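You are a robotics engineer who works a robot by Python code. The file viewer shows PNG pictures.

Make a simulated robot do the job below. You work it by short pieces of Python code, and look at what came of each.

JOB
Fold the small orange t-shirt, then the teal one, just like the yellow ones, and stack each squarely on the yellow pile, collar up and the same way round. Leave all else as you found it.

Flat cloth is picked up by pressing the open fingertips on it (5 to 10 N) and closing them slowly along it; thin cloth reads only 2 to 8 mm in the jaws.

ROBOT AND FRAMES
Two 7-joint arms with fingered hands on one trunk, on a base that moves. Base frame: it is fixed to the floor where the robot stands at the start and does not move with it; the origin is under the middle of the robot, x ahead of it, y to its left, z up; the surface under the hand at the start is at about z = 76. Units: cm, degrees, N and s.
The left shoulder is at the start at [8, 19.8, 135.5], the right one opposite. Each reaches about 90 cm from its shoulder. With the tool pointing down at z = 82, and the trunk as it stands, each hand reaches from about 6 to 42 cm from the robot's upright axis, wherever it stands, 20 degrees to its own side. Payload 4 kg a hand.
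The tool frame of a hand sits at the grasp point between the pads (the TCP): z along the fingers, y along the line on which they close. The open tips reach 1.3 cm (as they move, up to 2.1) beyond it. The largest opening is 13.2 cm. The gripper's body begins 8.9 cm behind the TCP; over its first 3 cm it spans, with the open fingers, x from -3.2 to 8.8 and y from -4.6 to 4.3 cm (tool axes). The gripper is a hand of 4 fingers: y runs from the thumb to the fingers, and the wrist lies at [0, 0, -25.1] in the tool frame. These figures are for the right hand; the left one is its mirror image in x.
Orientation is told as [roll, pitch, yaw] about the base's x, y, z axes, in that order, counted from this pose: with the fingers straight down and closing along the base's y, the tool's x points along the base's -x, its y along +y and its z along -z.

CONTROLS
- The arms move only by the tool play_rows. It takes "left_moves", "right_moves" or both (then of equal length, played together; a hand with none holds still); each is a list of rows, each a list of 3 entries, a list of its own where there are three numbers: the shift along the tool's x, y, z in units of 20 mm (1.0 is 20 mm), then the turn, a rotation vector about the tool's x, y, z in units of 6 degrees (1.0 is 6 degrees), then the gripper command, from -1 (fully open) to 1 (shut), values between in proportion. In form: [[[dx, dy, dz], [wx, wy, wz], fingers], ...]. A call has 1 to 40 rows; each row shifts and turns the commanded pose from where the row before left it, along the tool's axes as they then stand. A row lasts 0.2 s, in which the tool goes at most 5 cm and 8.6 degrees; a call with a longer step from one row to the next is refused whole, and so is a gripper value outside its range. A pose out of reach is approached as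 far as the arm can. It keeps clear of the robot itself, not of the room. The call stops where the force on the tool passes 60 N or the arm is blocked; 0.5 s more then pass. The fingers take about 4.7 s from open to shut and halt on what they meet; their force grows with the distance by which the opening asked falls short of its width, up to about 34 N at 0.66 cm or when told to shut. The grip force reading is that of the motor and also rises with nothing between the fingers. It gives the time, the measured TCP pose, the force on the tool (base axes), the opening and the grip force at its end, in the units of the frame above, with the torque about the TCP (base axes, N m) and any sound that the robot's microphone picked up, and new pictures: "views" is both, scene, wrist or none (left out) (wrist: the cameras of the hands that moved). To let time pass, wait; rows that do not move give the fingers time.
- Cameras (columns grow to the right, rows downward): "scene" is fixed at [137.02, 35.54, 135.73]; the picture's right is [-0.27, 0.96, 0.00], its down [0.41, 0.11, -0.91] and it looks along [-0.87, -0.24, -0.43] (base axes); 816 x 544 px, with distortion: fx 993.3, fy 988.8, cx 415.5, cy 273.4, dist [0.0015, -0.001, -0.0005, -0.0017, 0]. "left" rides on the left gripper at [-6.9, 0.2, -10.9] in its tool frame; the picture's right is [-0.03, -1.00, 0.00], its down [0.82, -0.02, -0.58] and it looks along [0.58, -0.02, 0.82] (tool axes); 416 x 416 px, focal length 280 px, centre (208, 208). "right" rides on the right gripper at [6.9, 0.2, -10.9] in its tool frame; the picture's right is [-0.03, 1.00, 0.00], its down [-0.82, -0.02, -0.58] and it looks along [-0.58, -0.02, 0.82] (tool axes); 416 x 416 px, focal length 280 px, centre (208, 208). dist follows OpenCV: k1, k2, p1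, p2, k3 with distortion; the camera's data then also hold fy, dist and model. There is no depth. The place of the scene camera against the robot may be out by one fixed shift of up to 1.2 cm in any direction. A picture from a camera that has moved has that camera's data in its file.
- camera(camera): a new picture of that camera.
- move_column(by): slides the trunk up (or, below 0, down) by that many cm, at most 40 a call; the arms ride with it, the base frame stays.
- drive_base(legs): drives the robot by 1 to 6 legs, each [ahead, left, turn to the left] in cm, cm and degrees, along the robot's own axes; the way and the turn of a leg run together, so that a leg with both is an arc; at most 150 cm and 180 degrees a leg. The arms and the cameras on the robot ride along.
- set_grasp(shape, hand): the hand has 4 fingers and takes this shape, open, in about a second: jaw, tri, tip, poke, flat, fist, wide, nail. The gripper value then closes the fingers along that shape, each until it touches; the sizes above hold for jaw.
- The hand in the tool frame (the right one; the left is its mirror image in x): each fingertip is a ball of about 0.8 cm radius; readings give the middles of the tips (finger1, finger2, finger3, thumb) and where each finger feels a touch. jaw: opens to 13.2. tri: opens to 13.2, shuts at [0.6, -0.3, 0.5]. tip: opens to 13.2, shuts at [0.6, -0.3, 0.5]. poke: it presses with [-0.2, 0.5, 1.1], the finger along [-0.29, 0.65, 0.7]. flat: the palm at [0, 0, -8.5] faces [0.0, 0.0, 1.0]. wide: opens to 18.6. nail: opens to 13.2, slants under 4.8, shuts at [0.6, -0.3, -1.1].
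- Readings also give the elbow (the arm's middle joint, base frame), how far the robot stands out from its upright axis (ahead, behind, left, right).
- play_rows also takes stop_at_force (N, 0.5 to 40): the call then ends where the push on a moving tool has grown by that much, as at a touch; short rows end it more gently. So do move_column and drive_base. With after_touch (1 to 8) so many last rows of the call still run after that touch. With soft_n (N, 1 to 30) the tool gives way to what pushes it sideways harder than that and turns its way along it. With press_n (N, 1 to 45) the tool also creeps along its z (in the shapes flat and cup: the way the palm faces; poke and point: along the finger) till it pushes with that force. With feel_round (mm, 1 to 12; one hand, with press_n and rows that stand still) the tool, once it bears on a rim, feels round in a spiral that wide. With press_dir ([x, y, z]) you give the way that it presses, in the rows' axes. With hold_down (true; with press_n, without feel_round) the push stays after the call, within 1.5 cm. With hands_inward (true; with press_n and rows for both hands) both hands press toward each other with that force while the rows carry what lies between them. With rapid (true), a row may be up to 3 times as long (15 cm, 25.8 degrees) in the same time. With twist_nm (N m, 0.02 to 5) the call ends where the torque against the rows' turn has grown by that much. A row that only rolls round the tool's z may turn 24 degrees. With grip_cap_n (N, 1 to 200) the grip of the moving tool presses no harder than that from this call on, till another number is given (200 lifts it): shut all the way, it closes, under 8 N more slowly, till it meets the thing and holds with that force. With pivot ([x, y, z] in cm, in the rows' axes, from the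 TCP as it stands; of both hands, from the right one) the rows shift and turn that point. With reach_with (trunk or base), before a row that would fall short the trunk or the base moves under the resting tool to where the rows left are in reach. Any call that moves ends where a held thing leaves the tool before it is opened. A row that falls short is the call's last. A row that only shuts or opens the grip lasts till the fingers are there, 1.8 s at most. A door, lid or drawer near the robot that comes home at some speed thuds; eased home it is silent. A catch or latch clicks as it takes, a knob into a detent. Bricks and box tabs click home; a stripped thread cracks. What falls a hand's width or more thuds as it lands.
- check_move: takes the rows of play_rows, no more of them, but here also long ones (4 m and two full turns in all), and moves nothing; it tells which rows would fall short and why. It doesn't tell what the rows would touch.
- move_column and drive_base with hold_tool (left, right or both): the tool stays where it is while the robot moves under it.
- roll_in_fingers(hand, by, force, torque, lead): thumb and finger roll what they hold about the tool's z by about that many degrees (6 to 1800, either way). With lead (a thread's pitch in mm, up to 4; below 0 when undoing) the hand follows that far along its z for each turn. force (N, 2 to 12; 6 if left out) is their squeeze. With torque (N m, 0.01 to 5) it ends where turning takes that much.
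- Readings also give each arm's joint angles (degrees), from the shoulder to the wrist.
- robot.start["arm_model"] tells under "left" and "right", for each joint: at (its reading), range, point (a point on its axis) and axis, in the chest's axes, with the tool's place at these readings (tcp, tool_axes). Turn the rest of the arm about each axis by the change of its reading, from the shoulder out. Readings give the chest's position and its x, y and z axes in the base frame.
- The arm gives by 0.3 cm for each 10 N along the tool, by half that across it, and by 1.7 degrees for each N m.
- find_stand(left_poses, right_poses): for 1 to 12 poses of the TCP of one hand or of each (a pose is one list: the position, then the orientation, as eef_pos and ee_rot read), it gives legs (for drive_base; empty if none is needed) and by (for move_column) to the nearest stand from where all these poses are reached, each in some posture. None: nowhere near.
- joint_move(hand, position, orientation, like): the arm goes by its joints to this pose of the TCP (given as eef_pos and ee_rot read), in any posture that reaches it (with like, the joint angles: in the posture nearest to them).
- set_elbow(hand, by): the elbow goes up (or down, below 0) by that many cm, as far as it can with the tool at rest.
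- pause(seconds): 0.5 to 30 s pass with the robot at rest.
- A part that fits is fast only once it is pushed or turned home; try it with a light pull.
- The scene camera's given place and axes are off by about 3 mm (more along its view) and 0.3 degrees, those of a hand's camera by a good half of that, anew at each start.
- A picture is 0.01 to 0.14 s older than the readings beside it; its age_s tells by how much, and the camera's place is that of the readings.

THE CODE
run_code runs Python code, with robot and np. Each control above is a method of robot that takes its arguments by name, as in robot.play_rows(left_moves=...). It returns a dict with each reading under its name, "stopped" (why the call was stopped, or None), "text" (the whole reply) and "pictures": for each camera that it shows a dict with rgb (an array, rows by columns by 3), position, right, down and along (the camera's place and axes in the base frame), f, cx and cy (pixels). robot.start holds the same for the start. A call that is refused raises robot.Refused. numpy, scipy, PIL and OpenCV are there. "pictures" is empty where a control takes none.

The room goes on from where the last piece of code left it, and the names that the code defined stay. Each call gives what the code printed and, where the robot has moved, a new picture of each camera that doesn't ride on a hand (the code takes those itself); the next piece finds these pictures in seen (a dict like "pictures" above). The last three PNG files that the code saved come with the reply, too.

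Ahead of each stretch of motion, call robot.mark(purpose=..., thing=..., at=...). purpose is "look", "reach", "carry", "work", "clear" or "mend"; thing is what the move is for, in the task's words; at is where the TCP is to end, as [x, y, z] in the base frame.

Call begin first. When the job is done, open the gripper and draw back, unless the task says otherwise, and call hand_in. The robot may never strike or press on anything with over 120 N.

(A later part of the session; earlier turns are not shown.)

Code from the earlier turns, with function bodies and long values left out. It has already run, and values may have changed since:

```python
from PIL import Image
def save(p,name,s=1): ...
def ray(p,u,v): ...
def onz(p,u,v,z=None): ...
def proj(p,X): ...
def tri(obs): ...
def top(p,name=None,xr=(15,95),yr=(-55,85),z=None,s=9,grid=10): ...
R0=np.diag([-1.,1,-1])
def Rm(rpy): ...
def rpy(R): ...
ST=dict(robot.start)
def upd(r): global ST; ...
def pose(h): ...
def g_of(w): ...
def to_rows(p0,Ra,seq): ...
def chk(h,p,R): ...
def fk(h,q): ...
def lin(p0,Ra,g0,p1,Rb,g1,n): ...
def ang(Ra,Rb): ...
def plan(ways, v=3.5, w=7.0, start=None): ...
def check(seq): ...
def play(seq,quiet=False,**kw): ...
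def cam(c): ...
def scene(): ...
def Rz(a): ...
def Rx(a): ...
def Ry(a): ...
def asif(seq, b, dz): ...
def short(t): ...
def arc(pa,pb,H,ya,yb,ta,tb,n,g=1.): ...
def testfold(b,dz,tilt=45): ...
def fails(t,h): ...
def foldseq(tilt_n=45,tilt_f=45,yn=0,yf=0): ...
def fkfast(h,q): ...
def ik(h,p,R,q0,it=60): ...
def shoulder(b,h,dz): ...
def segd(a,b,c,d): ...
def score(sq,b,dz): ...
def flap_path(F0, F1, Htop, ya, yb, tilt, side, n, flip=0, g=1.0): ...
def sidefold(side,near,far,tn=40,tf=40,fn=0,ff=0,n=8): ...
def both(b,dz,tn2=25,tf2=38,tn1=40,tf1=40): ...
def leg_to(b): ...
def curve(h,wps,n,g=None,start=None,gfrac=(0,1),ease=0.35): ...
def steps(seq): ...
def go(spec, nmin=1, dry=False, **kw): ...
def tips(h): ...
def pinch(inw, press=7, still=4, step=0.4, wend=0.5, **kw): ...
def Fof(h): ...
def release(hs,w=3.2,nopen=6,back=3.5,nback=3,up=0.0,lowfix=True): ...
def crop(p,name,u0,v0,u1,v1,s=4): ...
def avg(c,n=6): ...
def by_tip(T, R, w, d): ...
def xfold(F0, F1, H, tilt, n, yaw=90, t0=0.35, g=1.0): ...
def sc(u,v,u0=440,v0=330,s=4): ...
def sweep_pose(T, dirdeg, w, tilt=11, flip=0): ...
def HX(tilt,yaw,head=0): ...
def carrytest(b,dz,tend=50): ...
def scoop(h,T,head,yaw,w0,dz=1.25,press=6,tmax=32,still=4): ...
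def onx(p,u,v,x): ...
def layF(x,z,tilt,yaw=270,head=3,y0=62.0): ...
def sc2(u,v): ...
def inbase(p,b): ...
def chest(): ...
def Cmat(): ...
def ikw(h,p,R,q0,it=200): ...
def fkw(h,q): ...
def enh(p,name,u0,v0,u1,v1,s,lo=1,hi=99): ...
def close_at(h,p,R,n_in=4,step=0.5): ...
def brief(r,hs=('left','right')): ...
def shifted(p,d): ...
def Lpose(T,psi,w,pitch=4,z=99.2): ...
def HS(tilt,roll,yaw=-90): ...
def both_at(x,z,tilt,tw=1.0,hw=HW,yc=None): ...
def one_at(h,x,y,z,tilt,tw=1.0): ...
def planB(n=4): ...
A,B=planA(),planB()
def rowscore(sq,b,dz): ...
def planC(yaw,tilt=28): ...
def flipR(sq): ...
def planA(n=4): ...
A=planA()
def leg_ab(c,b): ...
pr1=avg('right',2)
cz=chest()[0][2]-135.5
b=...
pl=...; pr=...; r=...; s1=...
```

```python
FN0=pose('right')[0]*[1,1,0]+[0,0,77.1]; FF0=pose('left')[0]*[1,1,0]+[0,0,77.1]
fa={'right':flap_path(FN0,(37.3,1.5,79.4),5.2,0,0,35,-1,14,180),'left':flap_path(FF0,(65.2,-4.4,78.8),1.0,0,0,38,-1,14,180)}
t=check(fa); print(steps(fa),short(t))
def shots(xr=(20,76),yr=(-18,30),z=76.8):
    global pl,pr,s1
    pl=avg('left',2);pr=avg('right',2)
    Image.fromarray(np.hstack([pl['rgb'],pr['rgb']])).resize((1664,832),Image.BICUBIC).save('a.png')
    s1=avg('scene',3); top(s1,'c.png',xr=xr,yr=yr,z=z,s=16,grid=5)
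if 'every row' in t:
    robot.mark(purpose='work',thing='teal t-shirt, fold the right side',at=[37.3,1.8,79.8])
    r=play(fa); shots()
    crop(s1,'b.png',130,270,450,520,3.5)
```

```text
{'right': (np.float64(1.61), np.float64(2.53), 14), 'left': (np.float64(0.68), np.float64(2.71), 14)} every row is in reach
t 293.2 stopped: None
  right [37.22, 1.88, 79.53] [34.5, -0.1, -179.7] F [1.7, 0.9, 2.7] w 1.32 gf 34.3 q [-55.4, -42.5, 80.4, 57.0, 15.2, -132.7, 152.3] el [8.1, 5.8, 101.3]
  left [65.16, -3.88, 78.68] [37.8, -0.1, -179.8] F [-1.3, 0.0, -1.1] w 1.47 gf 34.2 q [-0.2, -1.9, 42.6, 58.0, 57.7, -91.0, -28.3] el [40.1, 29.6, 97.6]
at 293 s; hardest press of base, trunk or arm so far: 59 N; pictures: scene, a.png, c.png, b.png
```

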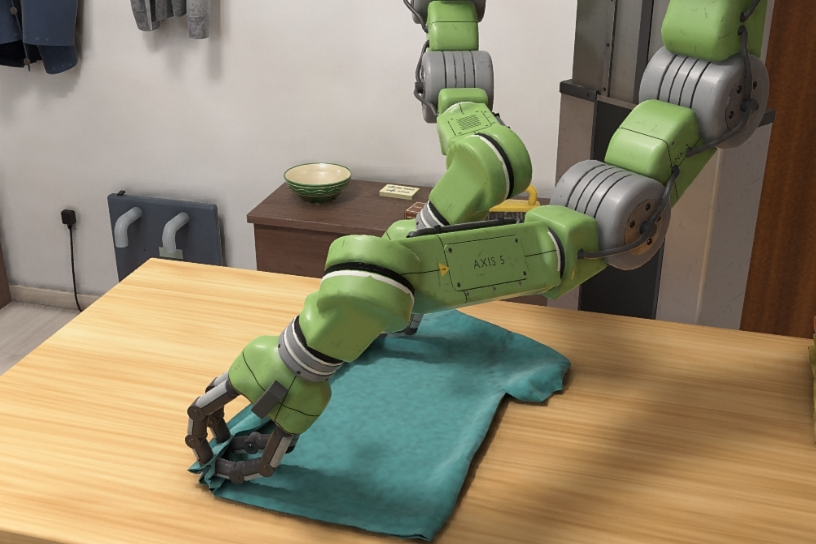

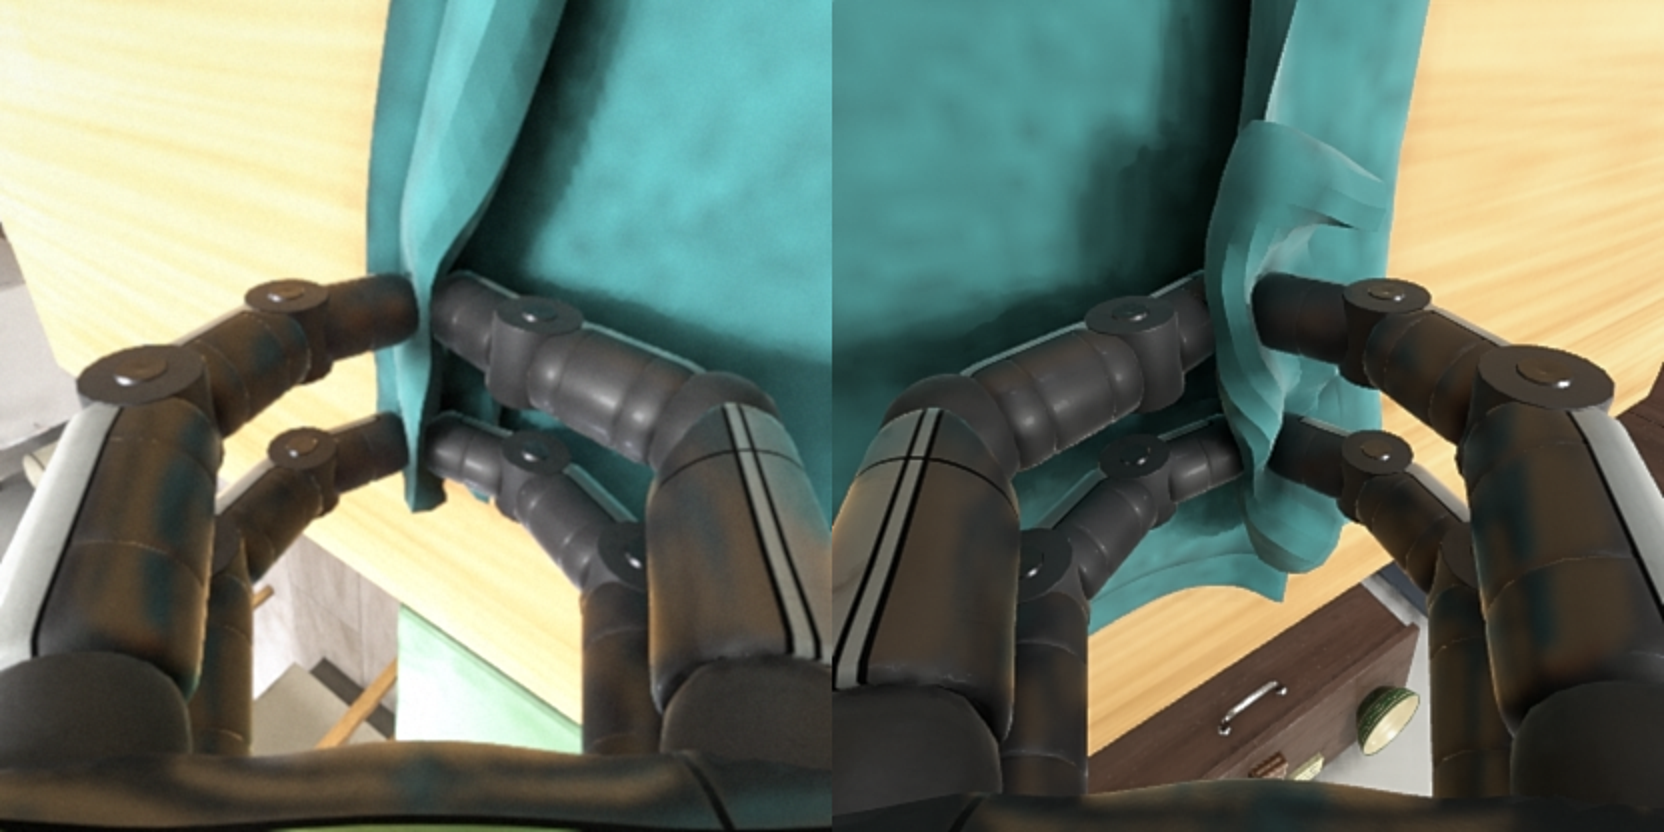

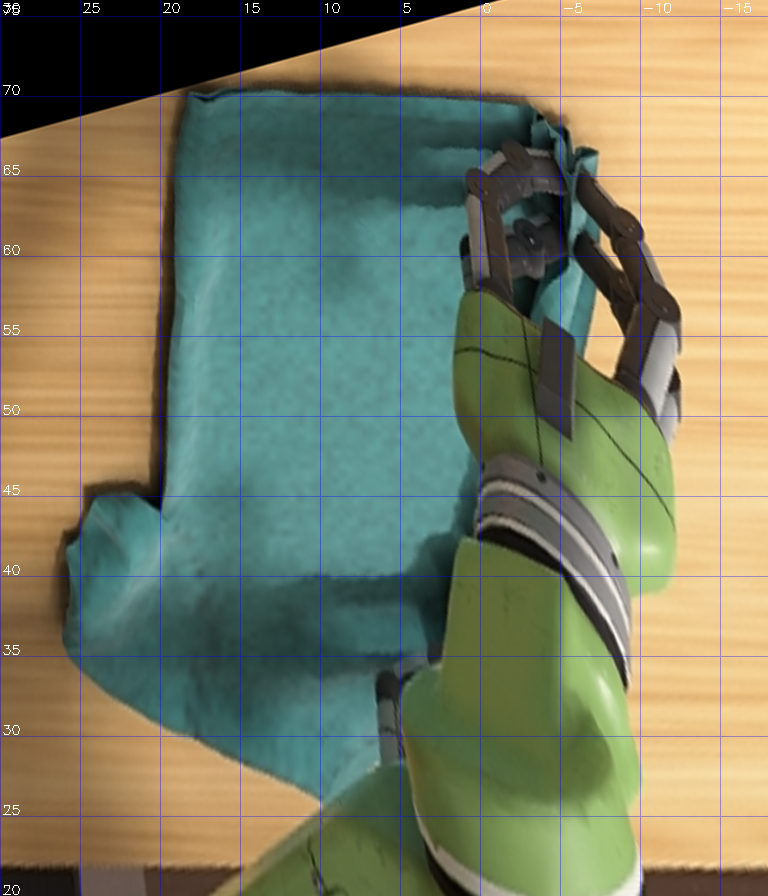

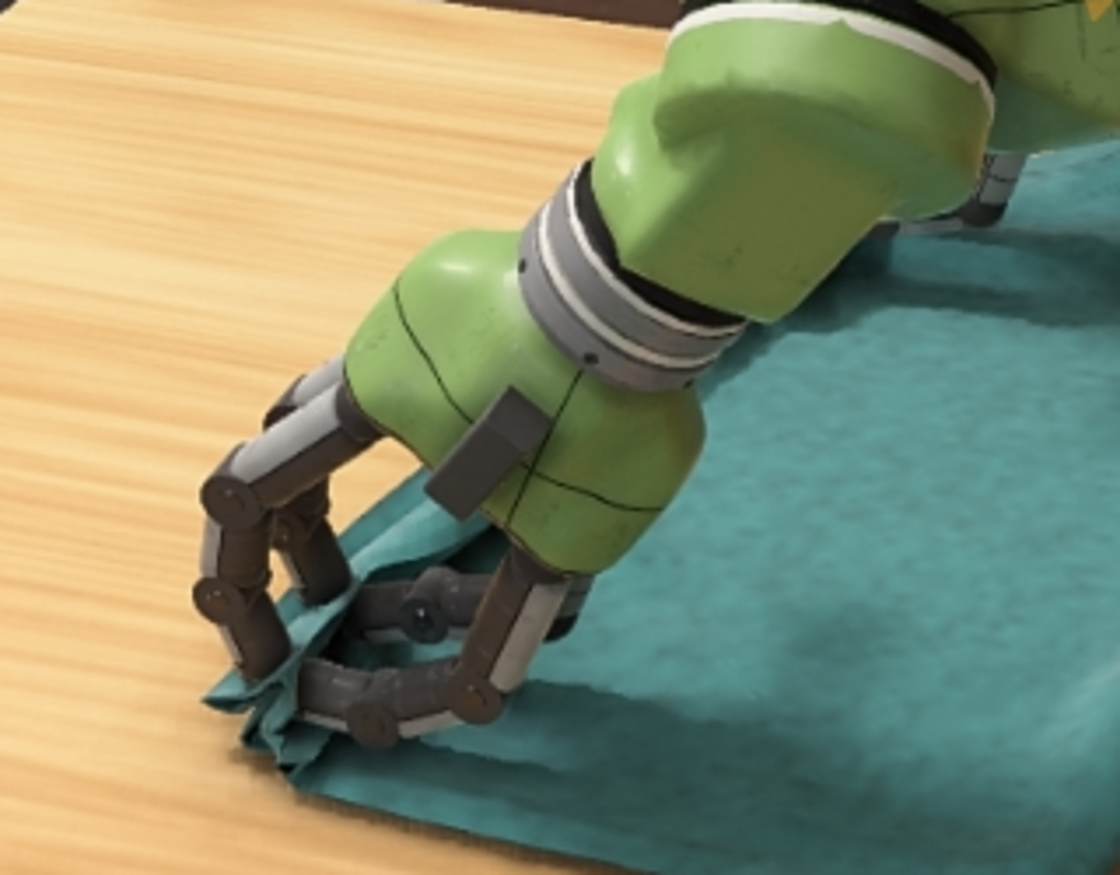

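```python
robot.mark(purpose='work',thing='teal t-shirt, smooth the right flap',at=[37.3,0.9,80.0])
sq={'right':curve('right',[((37.3,0.8,80.1),(0,0,180))],11,g=g_of(5.4),gfrac=(0,0.9)),
    'left':curve('left',[((65.3,-5.1,79.5),(0,0,180))],11,g=g_of(4.2),gfrac=(0,0.8))}
t=check(sq); print(steps(sq),short(t))
if 'every row' in t:
    r=play(sq); shots(); crop(s1,'b.png',130,270,450,520,3.5)
    print(tips('left').round(1),tips('right').round(1))
```

```text
{'right': (np.float64(0.13), np.float64(3.76), 11), 'left': (np.float64(0.16), np.float64(4.12), 11)} every row is in reach
t 296.5 stopped: None
  right [37.31, 0.72, 80.05] [0.4, -0.4, -179.9] F [-0.7, 1.7, 2.9] w 5.31 gf 0.1 q [-28.0, -48.8, 86.8, 63.7, 44.9, -127.4, 127.5] el [7.0, 5.1, 102.6]
  left [65.3, -5.16, 79.51] [0.3, -0.3, -179.9] F [-0.1, -0.3, -0.4] w 4.08 gf 0.1 q [-14.0, 28.0, 37.1, 29.3, 38.8, -115.5, -1.8] el [45.4, 18.5, 106.1]
[[63.5 -8.1 79. ]
 [67.1 -8.  79. ]
 [67.  -2.2 79. ]
 [63.3 -2.3 79.1]] [[39.2 -2.7 79.5]
 [35.5 -2.8 79.5]
 [35.5  4.2 79.5]
 [39.1  4.2 79.5]]
at 297 s; hardest press of base, trunk or arm so far: 59 N; pictures: scene, a.png, c.png, b.png
```

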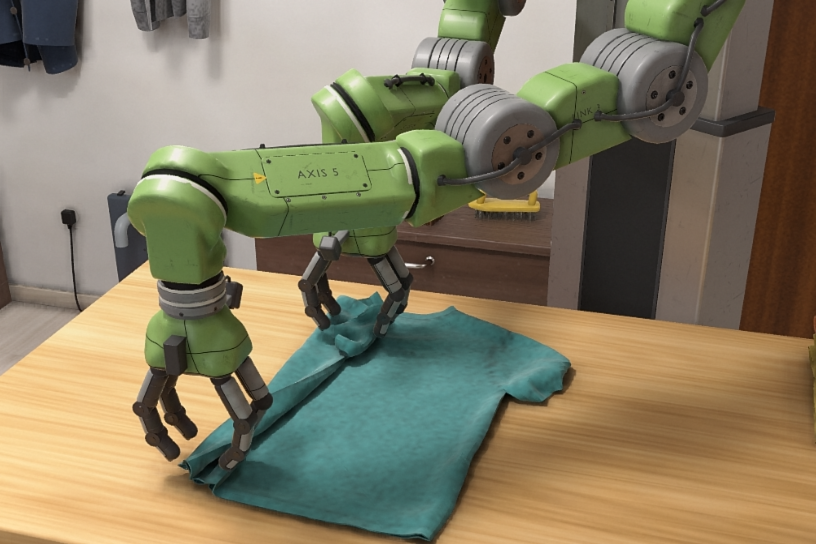

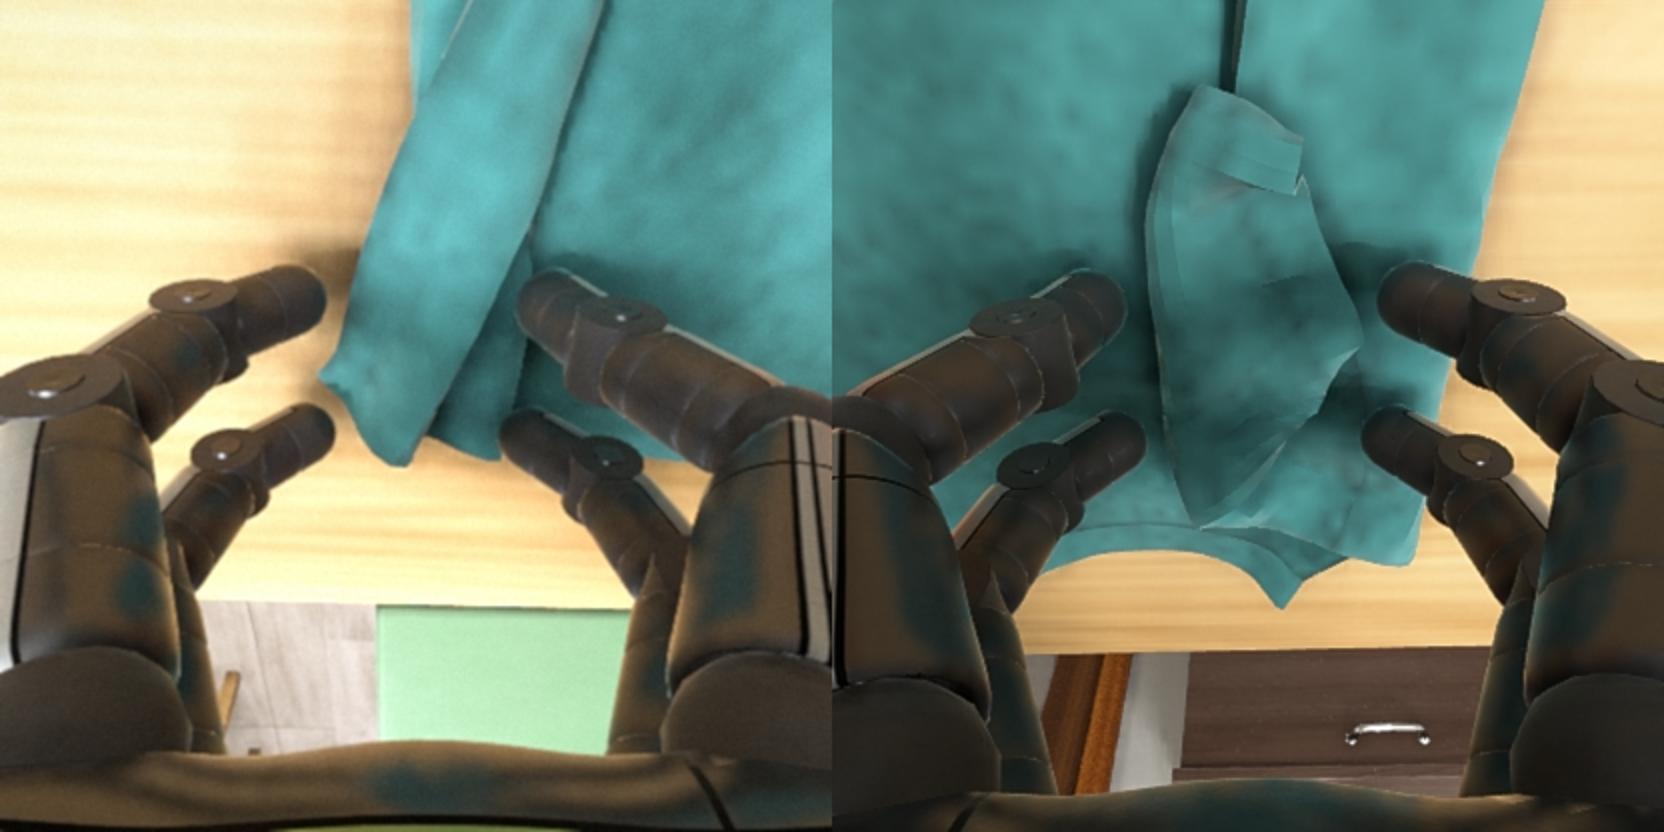

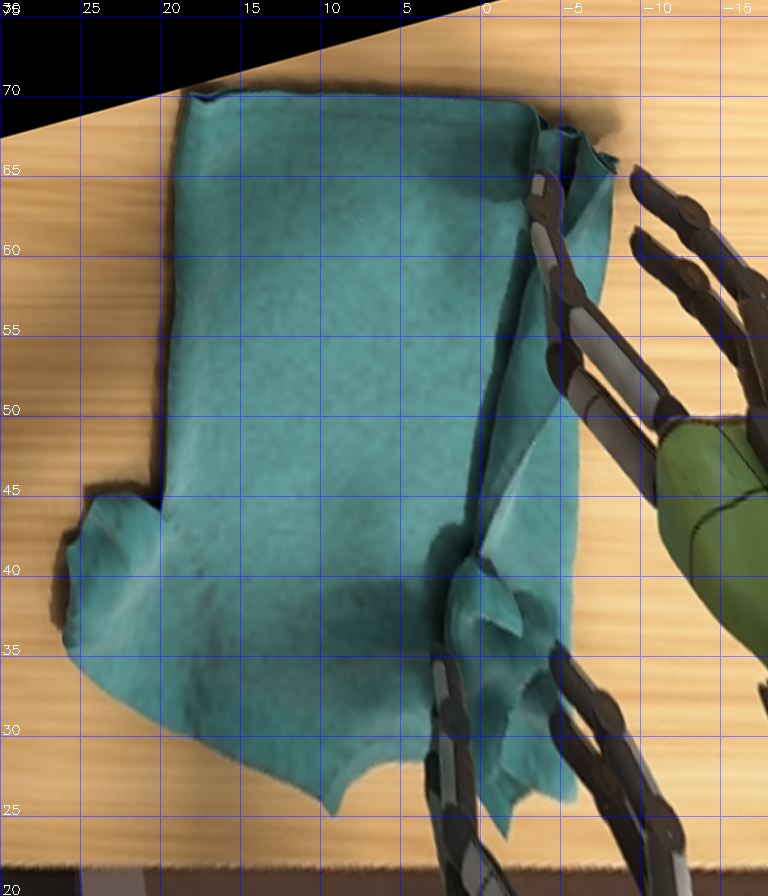

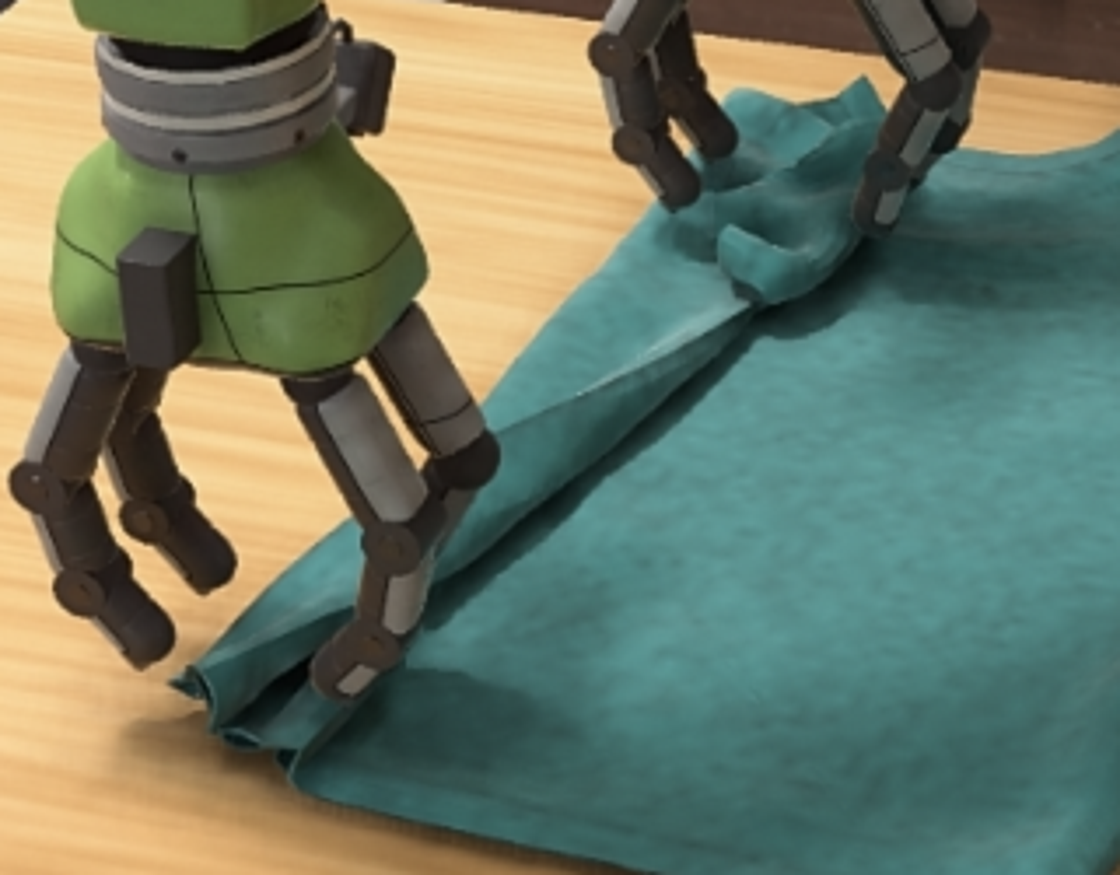

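```python
def S(u,v,u0=130,v0=270,s=3.5): return (s1,u0+u/s,v0+v/s)
def Lc(u,v): return (pl,u/2,v/2)
def Rc(u,v): return (pr,(u-832)/2,v/2)
def T_(nm,*o):
    X,e=tri(list(o)); print(nm,X.round(1),np.round(e,2))
T_('corner',S(170,684),Lc(318,379))
T_('loop',S(215,722),Lc(405,464))
T_('pleat',S(288,778),Lc(500,460))
T_('cuff low',S(722,232),Rc(1297,190))
T_('cuff pit',S(765,300),Rc(1203,87))
T_('shoulder',S(735,92),Rc(1412,565))
T_('collar',S(864,76),Rc(1282,608))
for uv in ((1545,0),(1478,260),(1440,410)): print(onz(*Rc(*uv),77.0).round(1))
print(onz(*Lc(411,50),76.9).round(1))
```

```text
corner [66.6 -8.  77.2] [0.16 0.16]
loop [68.9 -5.5 78. ] [0.08 0.08]
pleat [69.5 -2.8 77.1] [0.33 0.33]
cuff low [41.6 -0.5 79.5] [0.2 0.2]
cuff pit [43.2  1.4 78.1] [0.08 0.08]
shoulder [27.9 -5.1 77.6] [0.08 0.08]
collar [27.  -0.3 78.6] [0.12 0.12]
[44.4 -5.5 77. ]
[39.  -5.3 77. ]
[34.3 -5.1 77. ]
[58.9 -5.5 76.9]
at 297 s; hardest press of base, trunk or arm so far: 59 N; pictures: none, as the robot has not moved
```

```python
Rs=Rx(11)@R0@Rz(180); d=np.array([0,1.,0]); wl,wr=4.1,5.3
def thru(h,Ts,R,w,n,start=None,ease=0.2):
    return curve(h,[(by_tip(T,R,w,d),R) for T in Ts],n,start=start,ease=ease)
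sq={'left':thru('left',[(65.6,-9.1,77.7)],Rs,wl,3),'right':thru('right',[(37.6,-3.2,78.7)],Rs,wr,3)}
sq['left']+=thru('left',[(65.6,-7.2,77.75),(65.7,-4.8,78.4),(65.9,2.6,78.25)],Rs,wl,13,start=sq['left'][-1],ease=0.05)
sq['right']+=thru('right',[(37.6,2,78.6),(37.6,7.8,78.4)],Rs,wr,13,start=sq['right'][-1],ease=0.05)
sq['left']+=curve('left',[((66,10,82.5),(0,0,180))],4,g=g_of(3.2),start=sq['left'][-1],ease=0.1)
sq['right']+=curve('right',[((37.6,13.5,82.3),(0,0,180))],4,g=g_of(3.6),start=sq['right'][-1],ease=0.1)
t=check(sq); print(steps(sq),short(t), np.round(score(sq,tuple(ST['robot x, y, heading']),chest()[0][2]-135.5),1))
if 'every row' in t:
    robot.mark(purpose='work',thing='teal t-shirt, smooth the right flap',at=[37.6,11.2,79.6])
    r=play(sq); shots(); crop(s1,'b.png',130,270,580,544,2.8)
```

```text
{'left': (np.float64(1.48), np.float64(4.15), 20), 'right': (np.float64(0.95), np.float64(4.18), 20)} every row is in reach [14.3 64.1 36.4 50.6 13.3]
t 301.1 stopped: None
  left [66.08, 10.03, 82.6] [0.0, 0.2, 179.6] F [0.1, -0.6, -1.7] w 3.18 gf 0.0 q [-1.1, -5.2, 66.7, 43.2, 48.1, -131.8, -5.5] el [41.5, 28.3, 103.6]
  right [37.68, 13.56, 82.39] [-0.1, 0.2, 179.7] F [0.4, 0.1, 1.7] w 3.54 gf 0.0 q [-50.9, -46.0, 87.2, 63.7, 48.3, -132.1, 153.9] el [8.1, 5.6, 103.2]
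at 301 s; hardest press of base, trunk or arm so far: 59 N; pictures: scene, a.png, c.png, b.png
```

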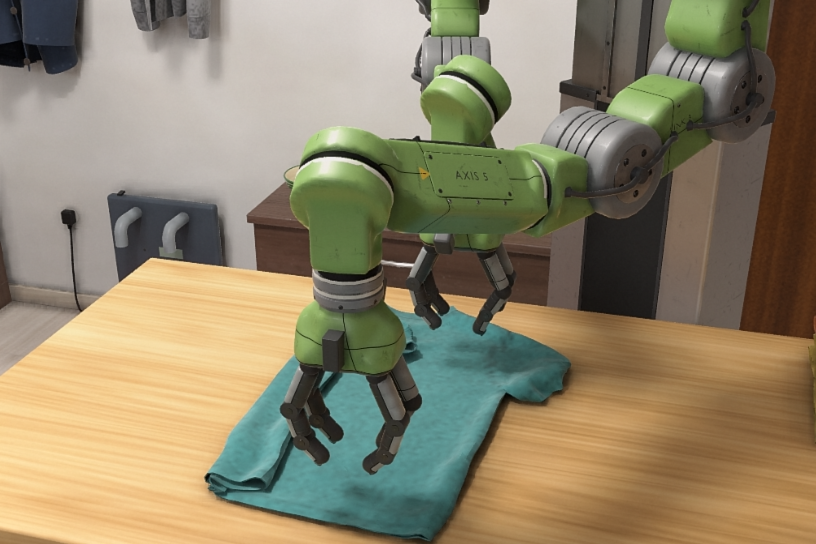

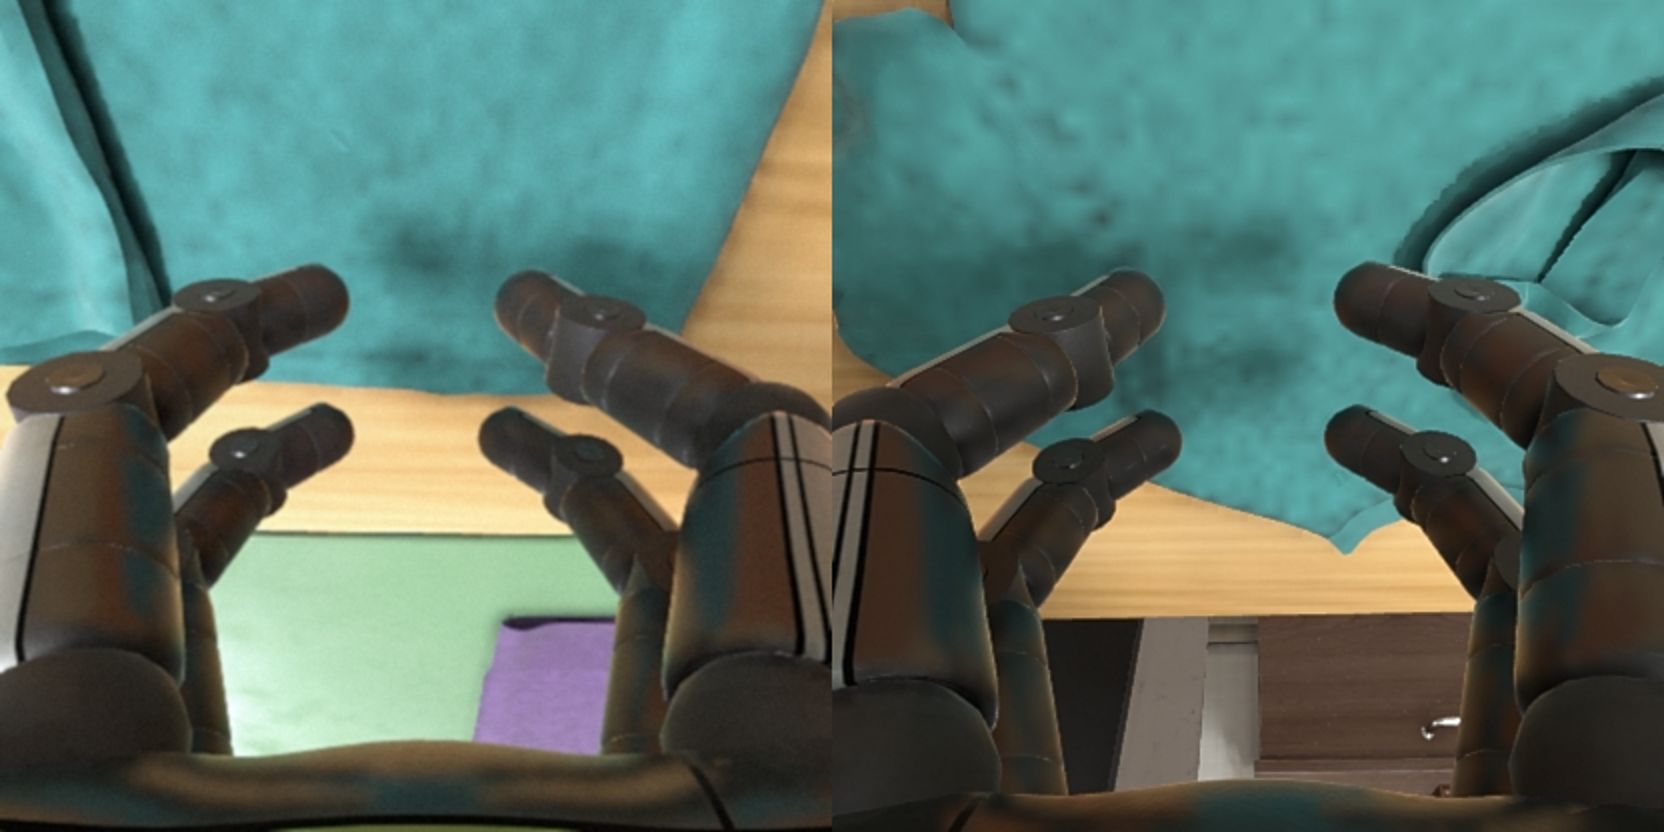

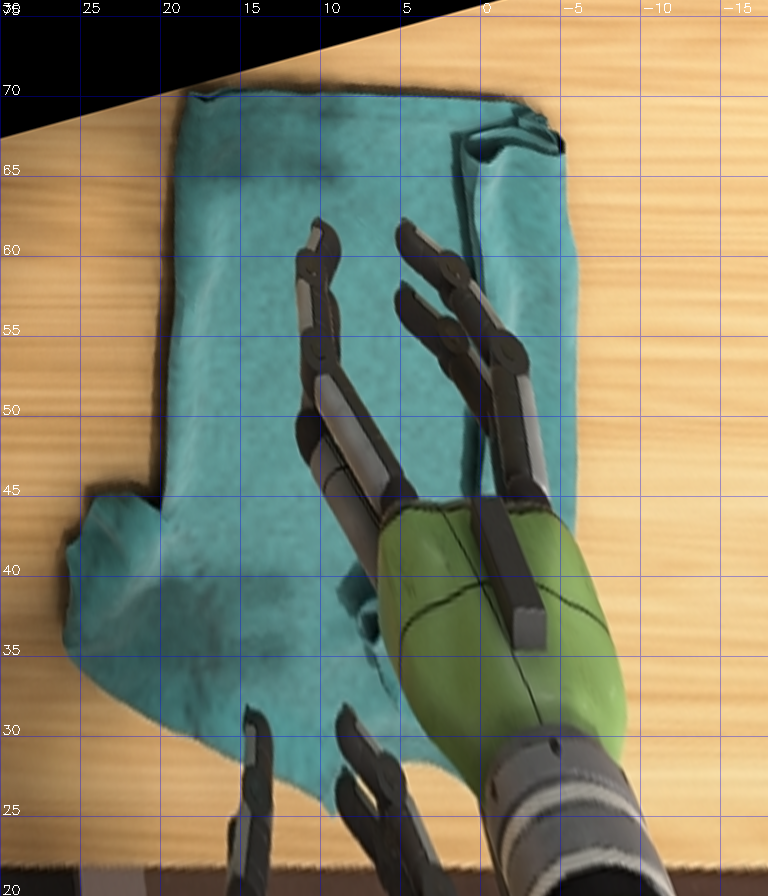

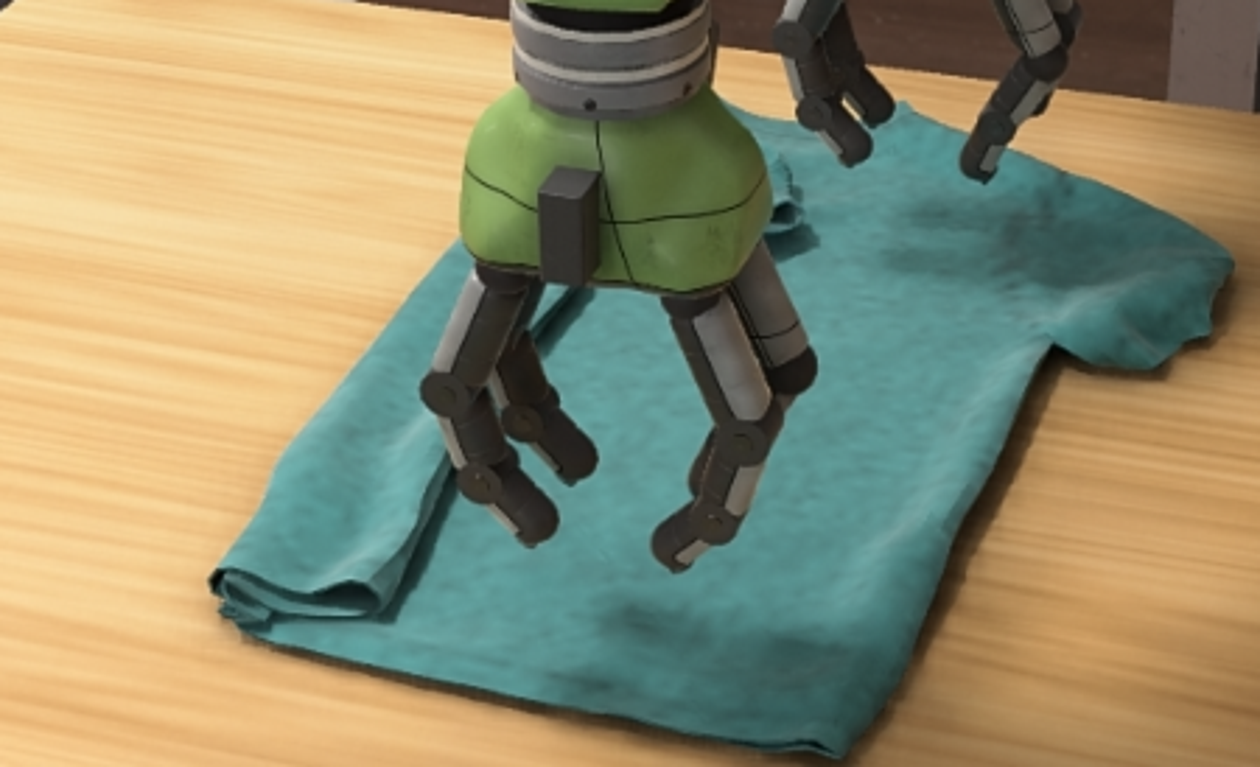

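```python
def planB(n=4):
    R=Rm((0,0,180))
    L=[(np.array([66.6,16.3,81.]),R,0),(np.array([66.6,16.3,77.3]),R,0)]+flap_path((66.6,16.3,77.1),(66.6,12,78.8),1.5,0,0,36,1,n,180)
    Rr=[(np.array([38.5,22.8,81.]),R,0),(np.array([38.5,22.8,77.3]),R,0)]+flap_path((38.5,22.8,77.1),(38.3,6,79.8),6.5,0,0,35,1,n,180)
    L+=[(np.array([66.6,13,78.9]),Rx(-11)@R,0),(np.array([66.6,2.,78.9]),Rx(-11)@R,0)]
    Rr+=[(np.array([38.5,7.,79.5]),Rx(-11)@R,0),(np.array([38.5,-4.,79.5]),Rx(-11)@R,0)]
    return {'left':L,'right':Rr}
B=planB(); cz=chest()[0][2]-135.5
for b2 in ((10.5,31,-40),(10.3,33,-42),(10.2,35,-45),(11,31.5,-35.5),(11,33,-35.5),(10.6,33,-39)):
    print(b2,rowscore(B,b2,cz)); print('  ',short(check(asif(B,b2,0))))
```

```text
(10.5, 31, -40) [(10, 49), (10, 50), (14, 52), (19, 55), (23, 59), (25, 63), (20, 49), (23, 55)]
   every row is in reach
(10.3, 33, -42) [(11, 49), (11, 51), (15, 53), (19, 56), (23, 60), (25, 64), (21, 49), (24, 56)]
   every row is in reach
(10.2, 35, -45) [(11, 49), (11, 51), (15, 53), (20, 56), (24, 60), (26, 64), (21, 50), (24, 56)]
   every row is in reach
(11, 31.5, -35.5) [(11, 50), (11, 51), (15, 53), (19, 57), (23, 61), (25, 65), (21, 50), (24, 56)]
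   every row is in reach
(11, 33, -35.5) [(12, 51), (12, 52), (15, 54), (20, 58), (24, 62), (26, 66), (21, 51), (24, 57)]
   left hand would fall short: row 6 (row 6: the arm is stretched; short by 0.4 cm and 2.0 degrees; another posture of the arm reaches the last pose; with reach_with the robot looks for a place from which the rows are in reach)
(10.6, 33, -39) [(11, 50), (11, 51), (15, 53), (20, 57), (24, 61), (26, 65), (21, 50), (24, 57)]
   every row is in reach
at 301 s; hardest press of base, trunk or arm so far: 59 N; pictures: scene
```

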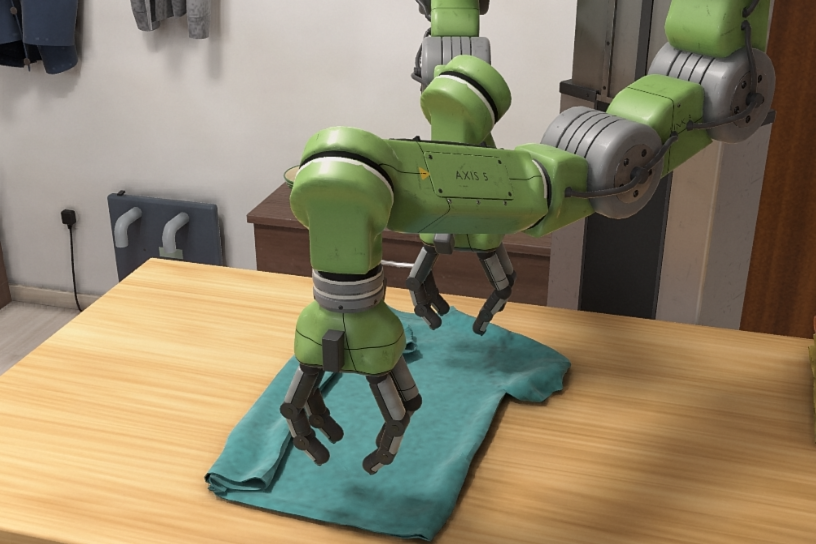

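```python
robot.mark(purpose='reach',thing='teal t-shirt, left side',at=[38.5,22.8,78.0])
r=upd(robot.drive_base(legs=[leg_to((10.4,32,-40.5))])); brief(r); print(r['stopped'],r['robot x, y, heading'],r['chest position'])
if not r['stopped']:
    r=go({'left':([((66.5,16.3,81.2),(0,0,180))],g_of(3.1)),'right':([((38.4,22.7,81.4),(0,0,180))],g_of(3.3))},nmin=5)
    pl=avg('left',2);pr=avg('right',2)
    Image.fromarray(np.hstack([pl['rgb'],pr['rgb']])).resize((1664,832),Image.BICUBIC).save('a.png')
    a=top(pl,None,xr=(54,76),yr=(5,27),z=76.9,s=30,grid=2); b=top(pr,None,xr=(25,47),yr=(10,32),z=77,s=30,grid=2)
    Image.fromarray(np.hstack([a,b])).save('b.png')
    s1=avg('scene',3); top(s1,'c.png',xr=(20,76),yr=(-14,32),z=77,s=16,grid=5)
```

```text
t 302.9 stopped: None
  left [63.46, 11.55, 82.64] [0.0, 0.2, 174.7] F [-0.4, -0.6, -1.4] w 3.18 gf 0.1 q [-1.1, -5.0, 66.6, 43.1, 48.0, -131.8, -5.5] el [40.5, 31.7, 103.6]
  right [35.4, 17.44, 82.42] [0.0, 0.3, 174.8] F [1.4, 1.8, 3.3] w 3.57 gf 0.0 q [-50.8, -46.1, 87.2, 63.8, 48.3, -132.0, 153.8] el [5.3, 11.9, 103.2]
None [10.27, 31.99, -40.5] [10.5, 31.97, 125.13]
t 304.4 stopped: None
  left [66.57, 16.11, 81.14] [-0.1, 0.1, -179.9] F [-1.1, -1.1, 0.5] w 3.18 gf 0.0 q [6.0, -6.2, 65.2, 44.2, 46.5, -129.6, -8.7] el [41.2, 33.4, 102.9]
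  right [38.45, 22.61, 81.36] [0.0, 0.2, 179.8] F [1.6, -1.3, 2.3] w 3.27 gf 0.0 q [-58.3, -33.9, 83.7, 53.4, 46.4, -129.2, 154.4] el [9.1, 13.3, 103.1]
at 304 s; hardest press of base, trunk or arm so far: 59 N; pictures: scene, a.png, b.png, c.png
```

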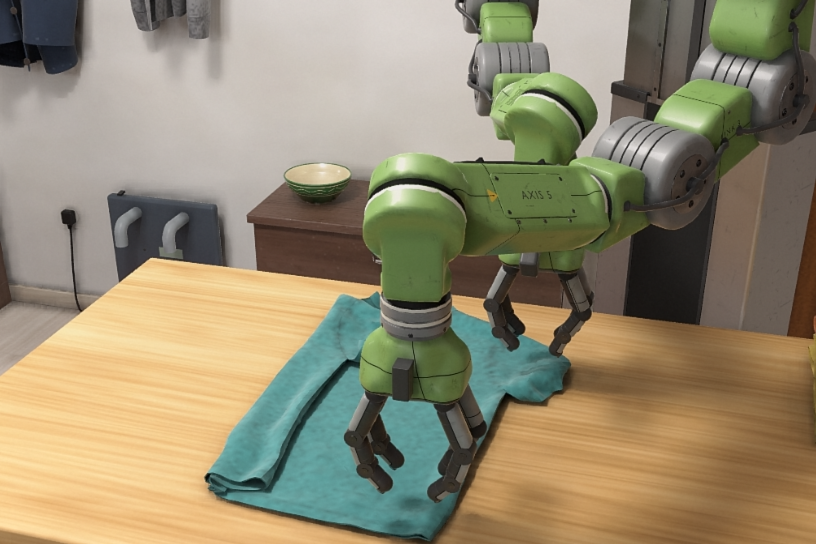

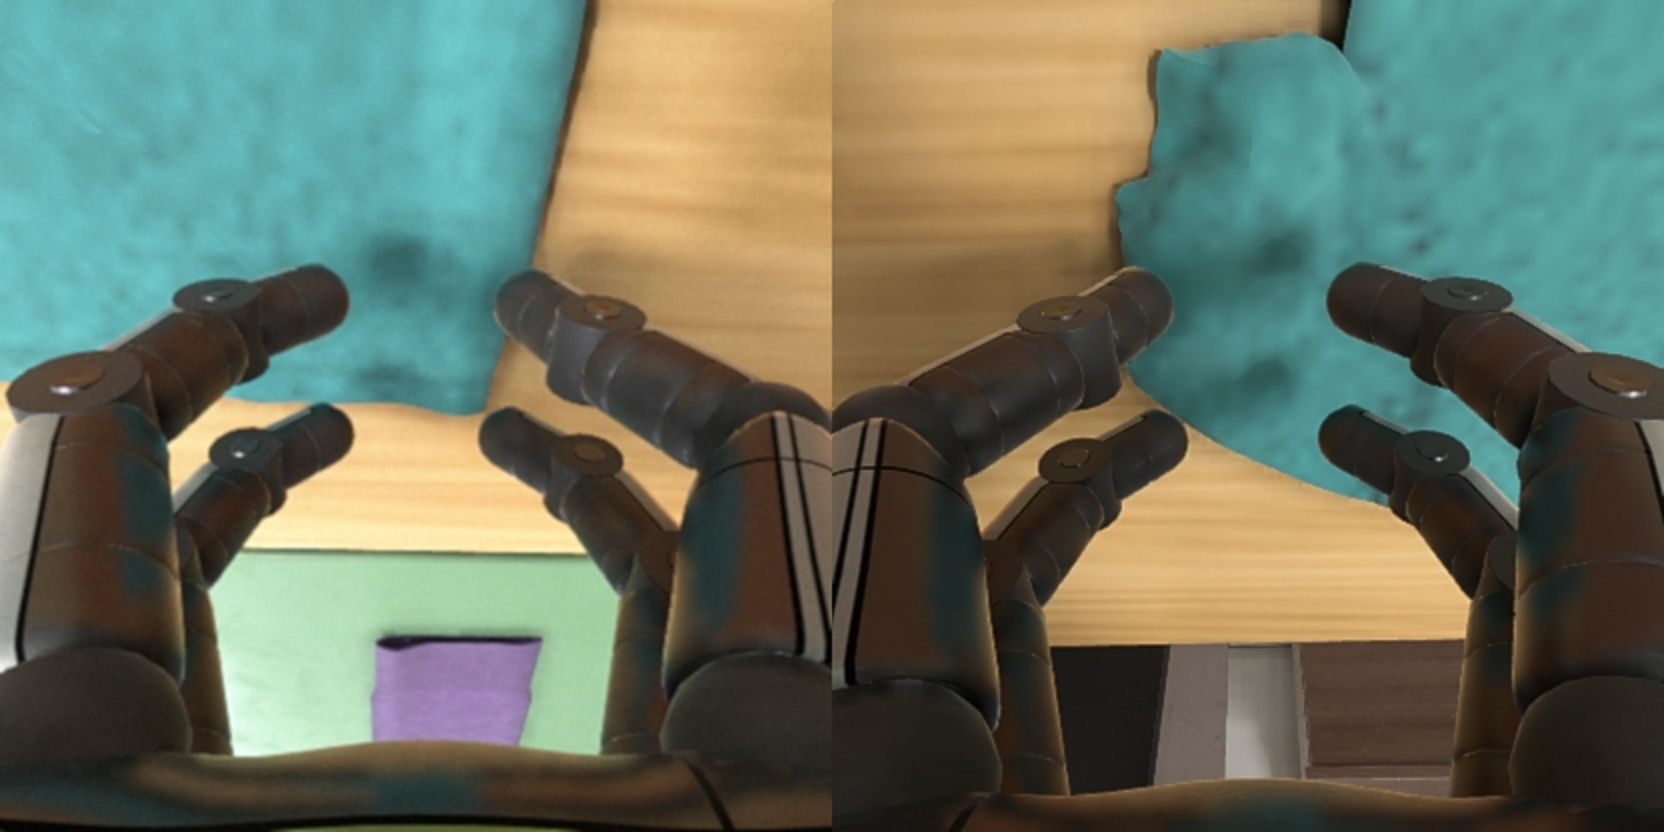

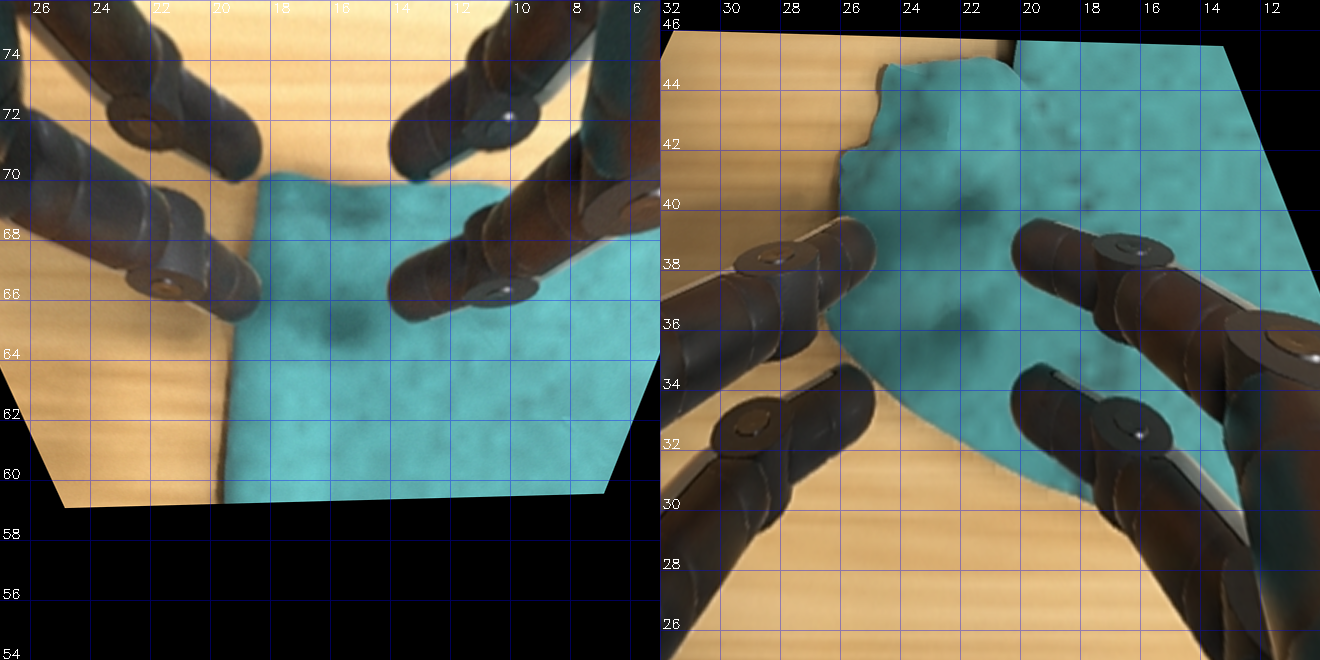

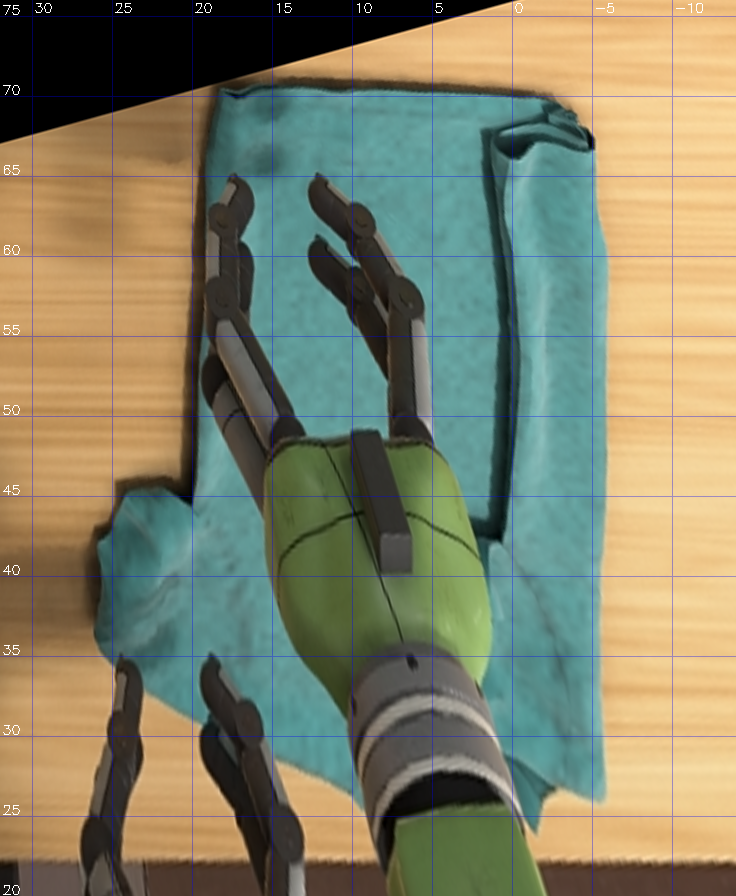

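```python
robot.mark(purpose='reach',thing='teal t-shirt, left side',at=[38.7,22.4,77.3])
r=go({'left':([((66.7,15.85,78.0),(0,0,177))],None),'right':([((38.7,22.9,78.0),(0,0,180))],None)},nmin=4)
if r and not r['stopped']:
    r=pinch({'left':(0,-1,0),'right':(0,-1,0)},press=7.5,wend=2.1)
    shots(yr=(-14,32),z=77)
```

```text
t 305.6 stopped: None
  left [66.69, 15.89, 78.05] [0.0, -0.1, 177.2] F [0.0, -0.2, 0.6] w 3.18 gf 0.0 q [6.0, -4.4, 59.5, 44.6, 43.2, -123.8, -15.1] el [41.3, 33.4, 101.7]
  right [38.71, 22.85, 78.03] [0.0, -0.2, -179.7] F [-0.9, 0.0, 3.6] w 3.27 gf 0.0 q [-58.5, -31.1, 77.9, 52.4, 42.8, -123.3, 150.4] el [9.4, 13.4, 101.9]
t 309.6 stopped: None
  left [66.69, 15.3, 77.26] [0.1, 0.0, 176.7] F [-1.1, 1.4, 6.8] w 1.26 gf 33.6 q [5.4, -2.8, 57.4, 43.7, 42.0, -121.7, -16.3] el [41.5, 33.0, 101.6]
  right [38.7, 22.26, 77.37] [-0.1, 0.0, -179.7] F [0.8, 0.8, 7.1] w 0.96 gf 33.4 q [-57.4, -31.0, 76.8, 52.6, 42.1, -121.8, 148.6] el [9.3, 13.3, 101.6]
at 310 s; hardest press of base, trunk or arm so far: 59 N; pictures: scene, a.png, c.png
```

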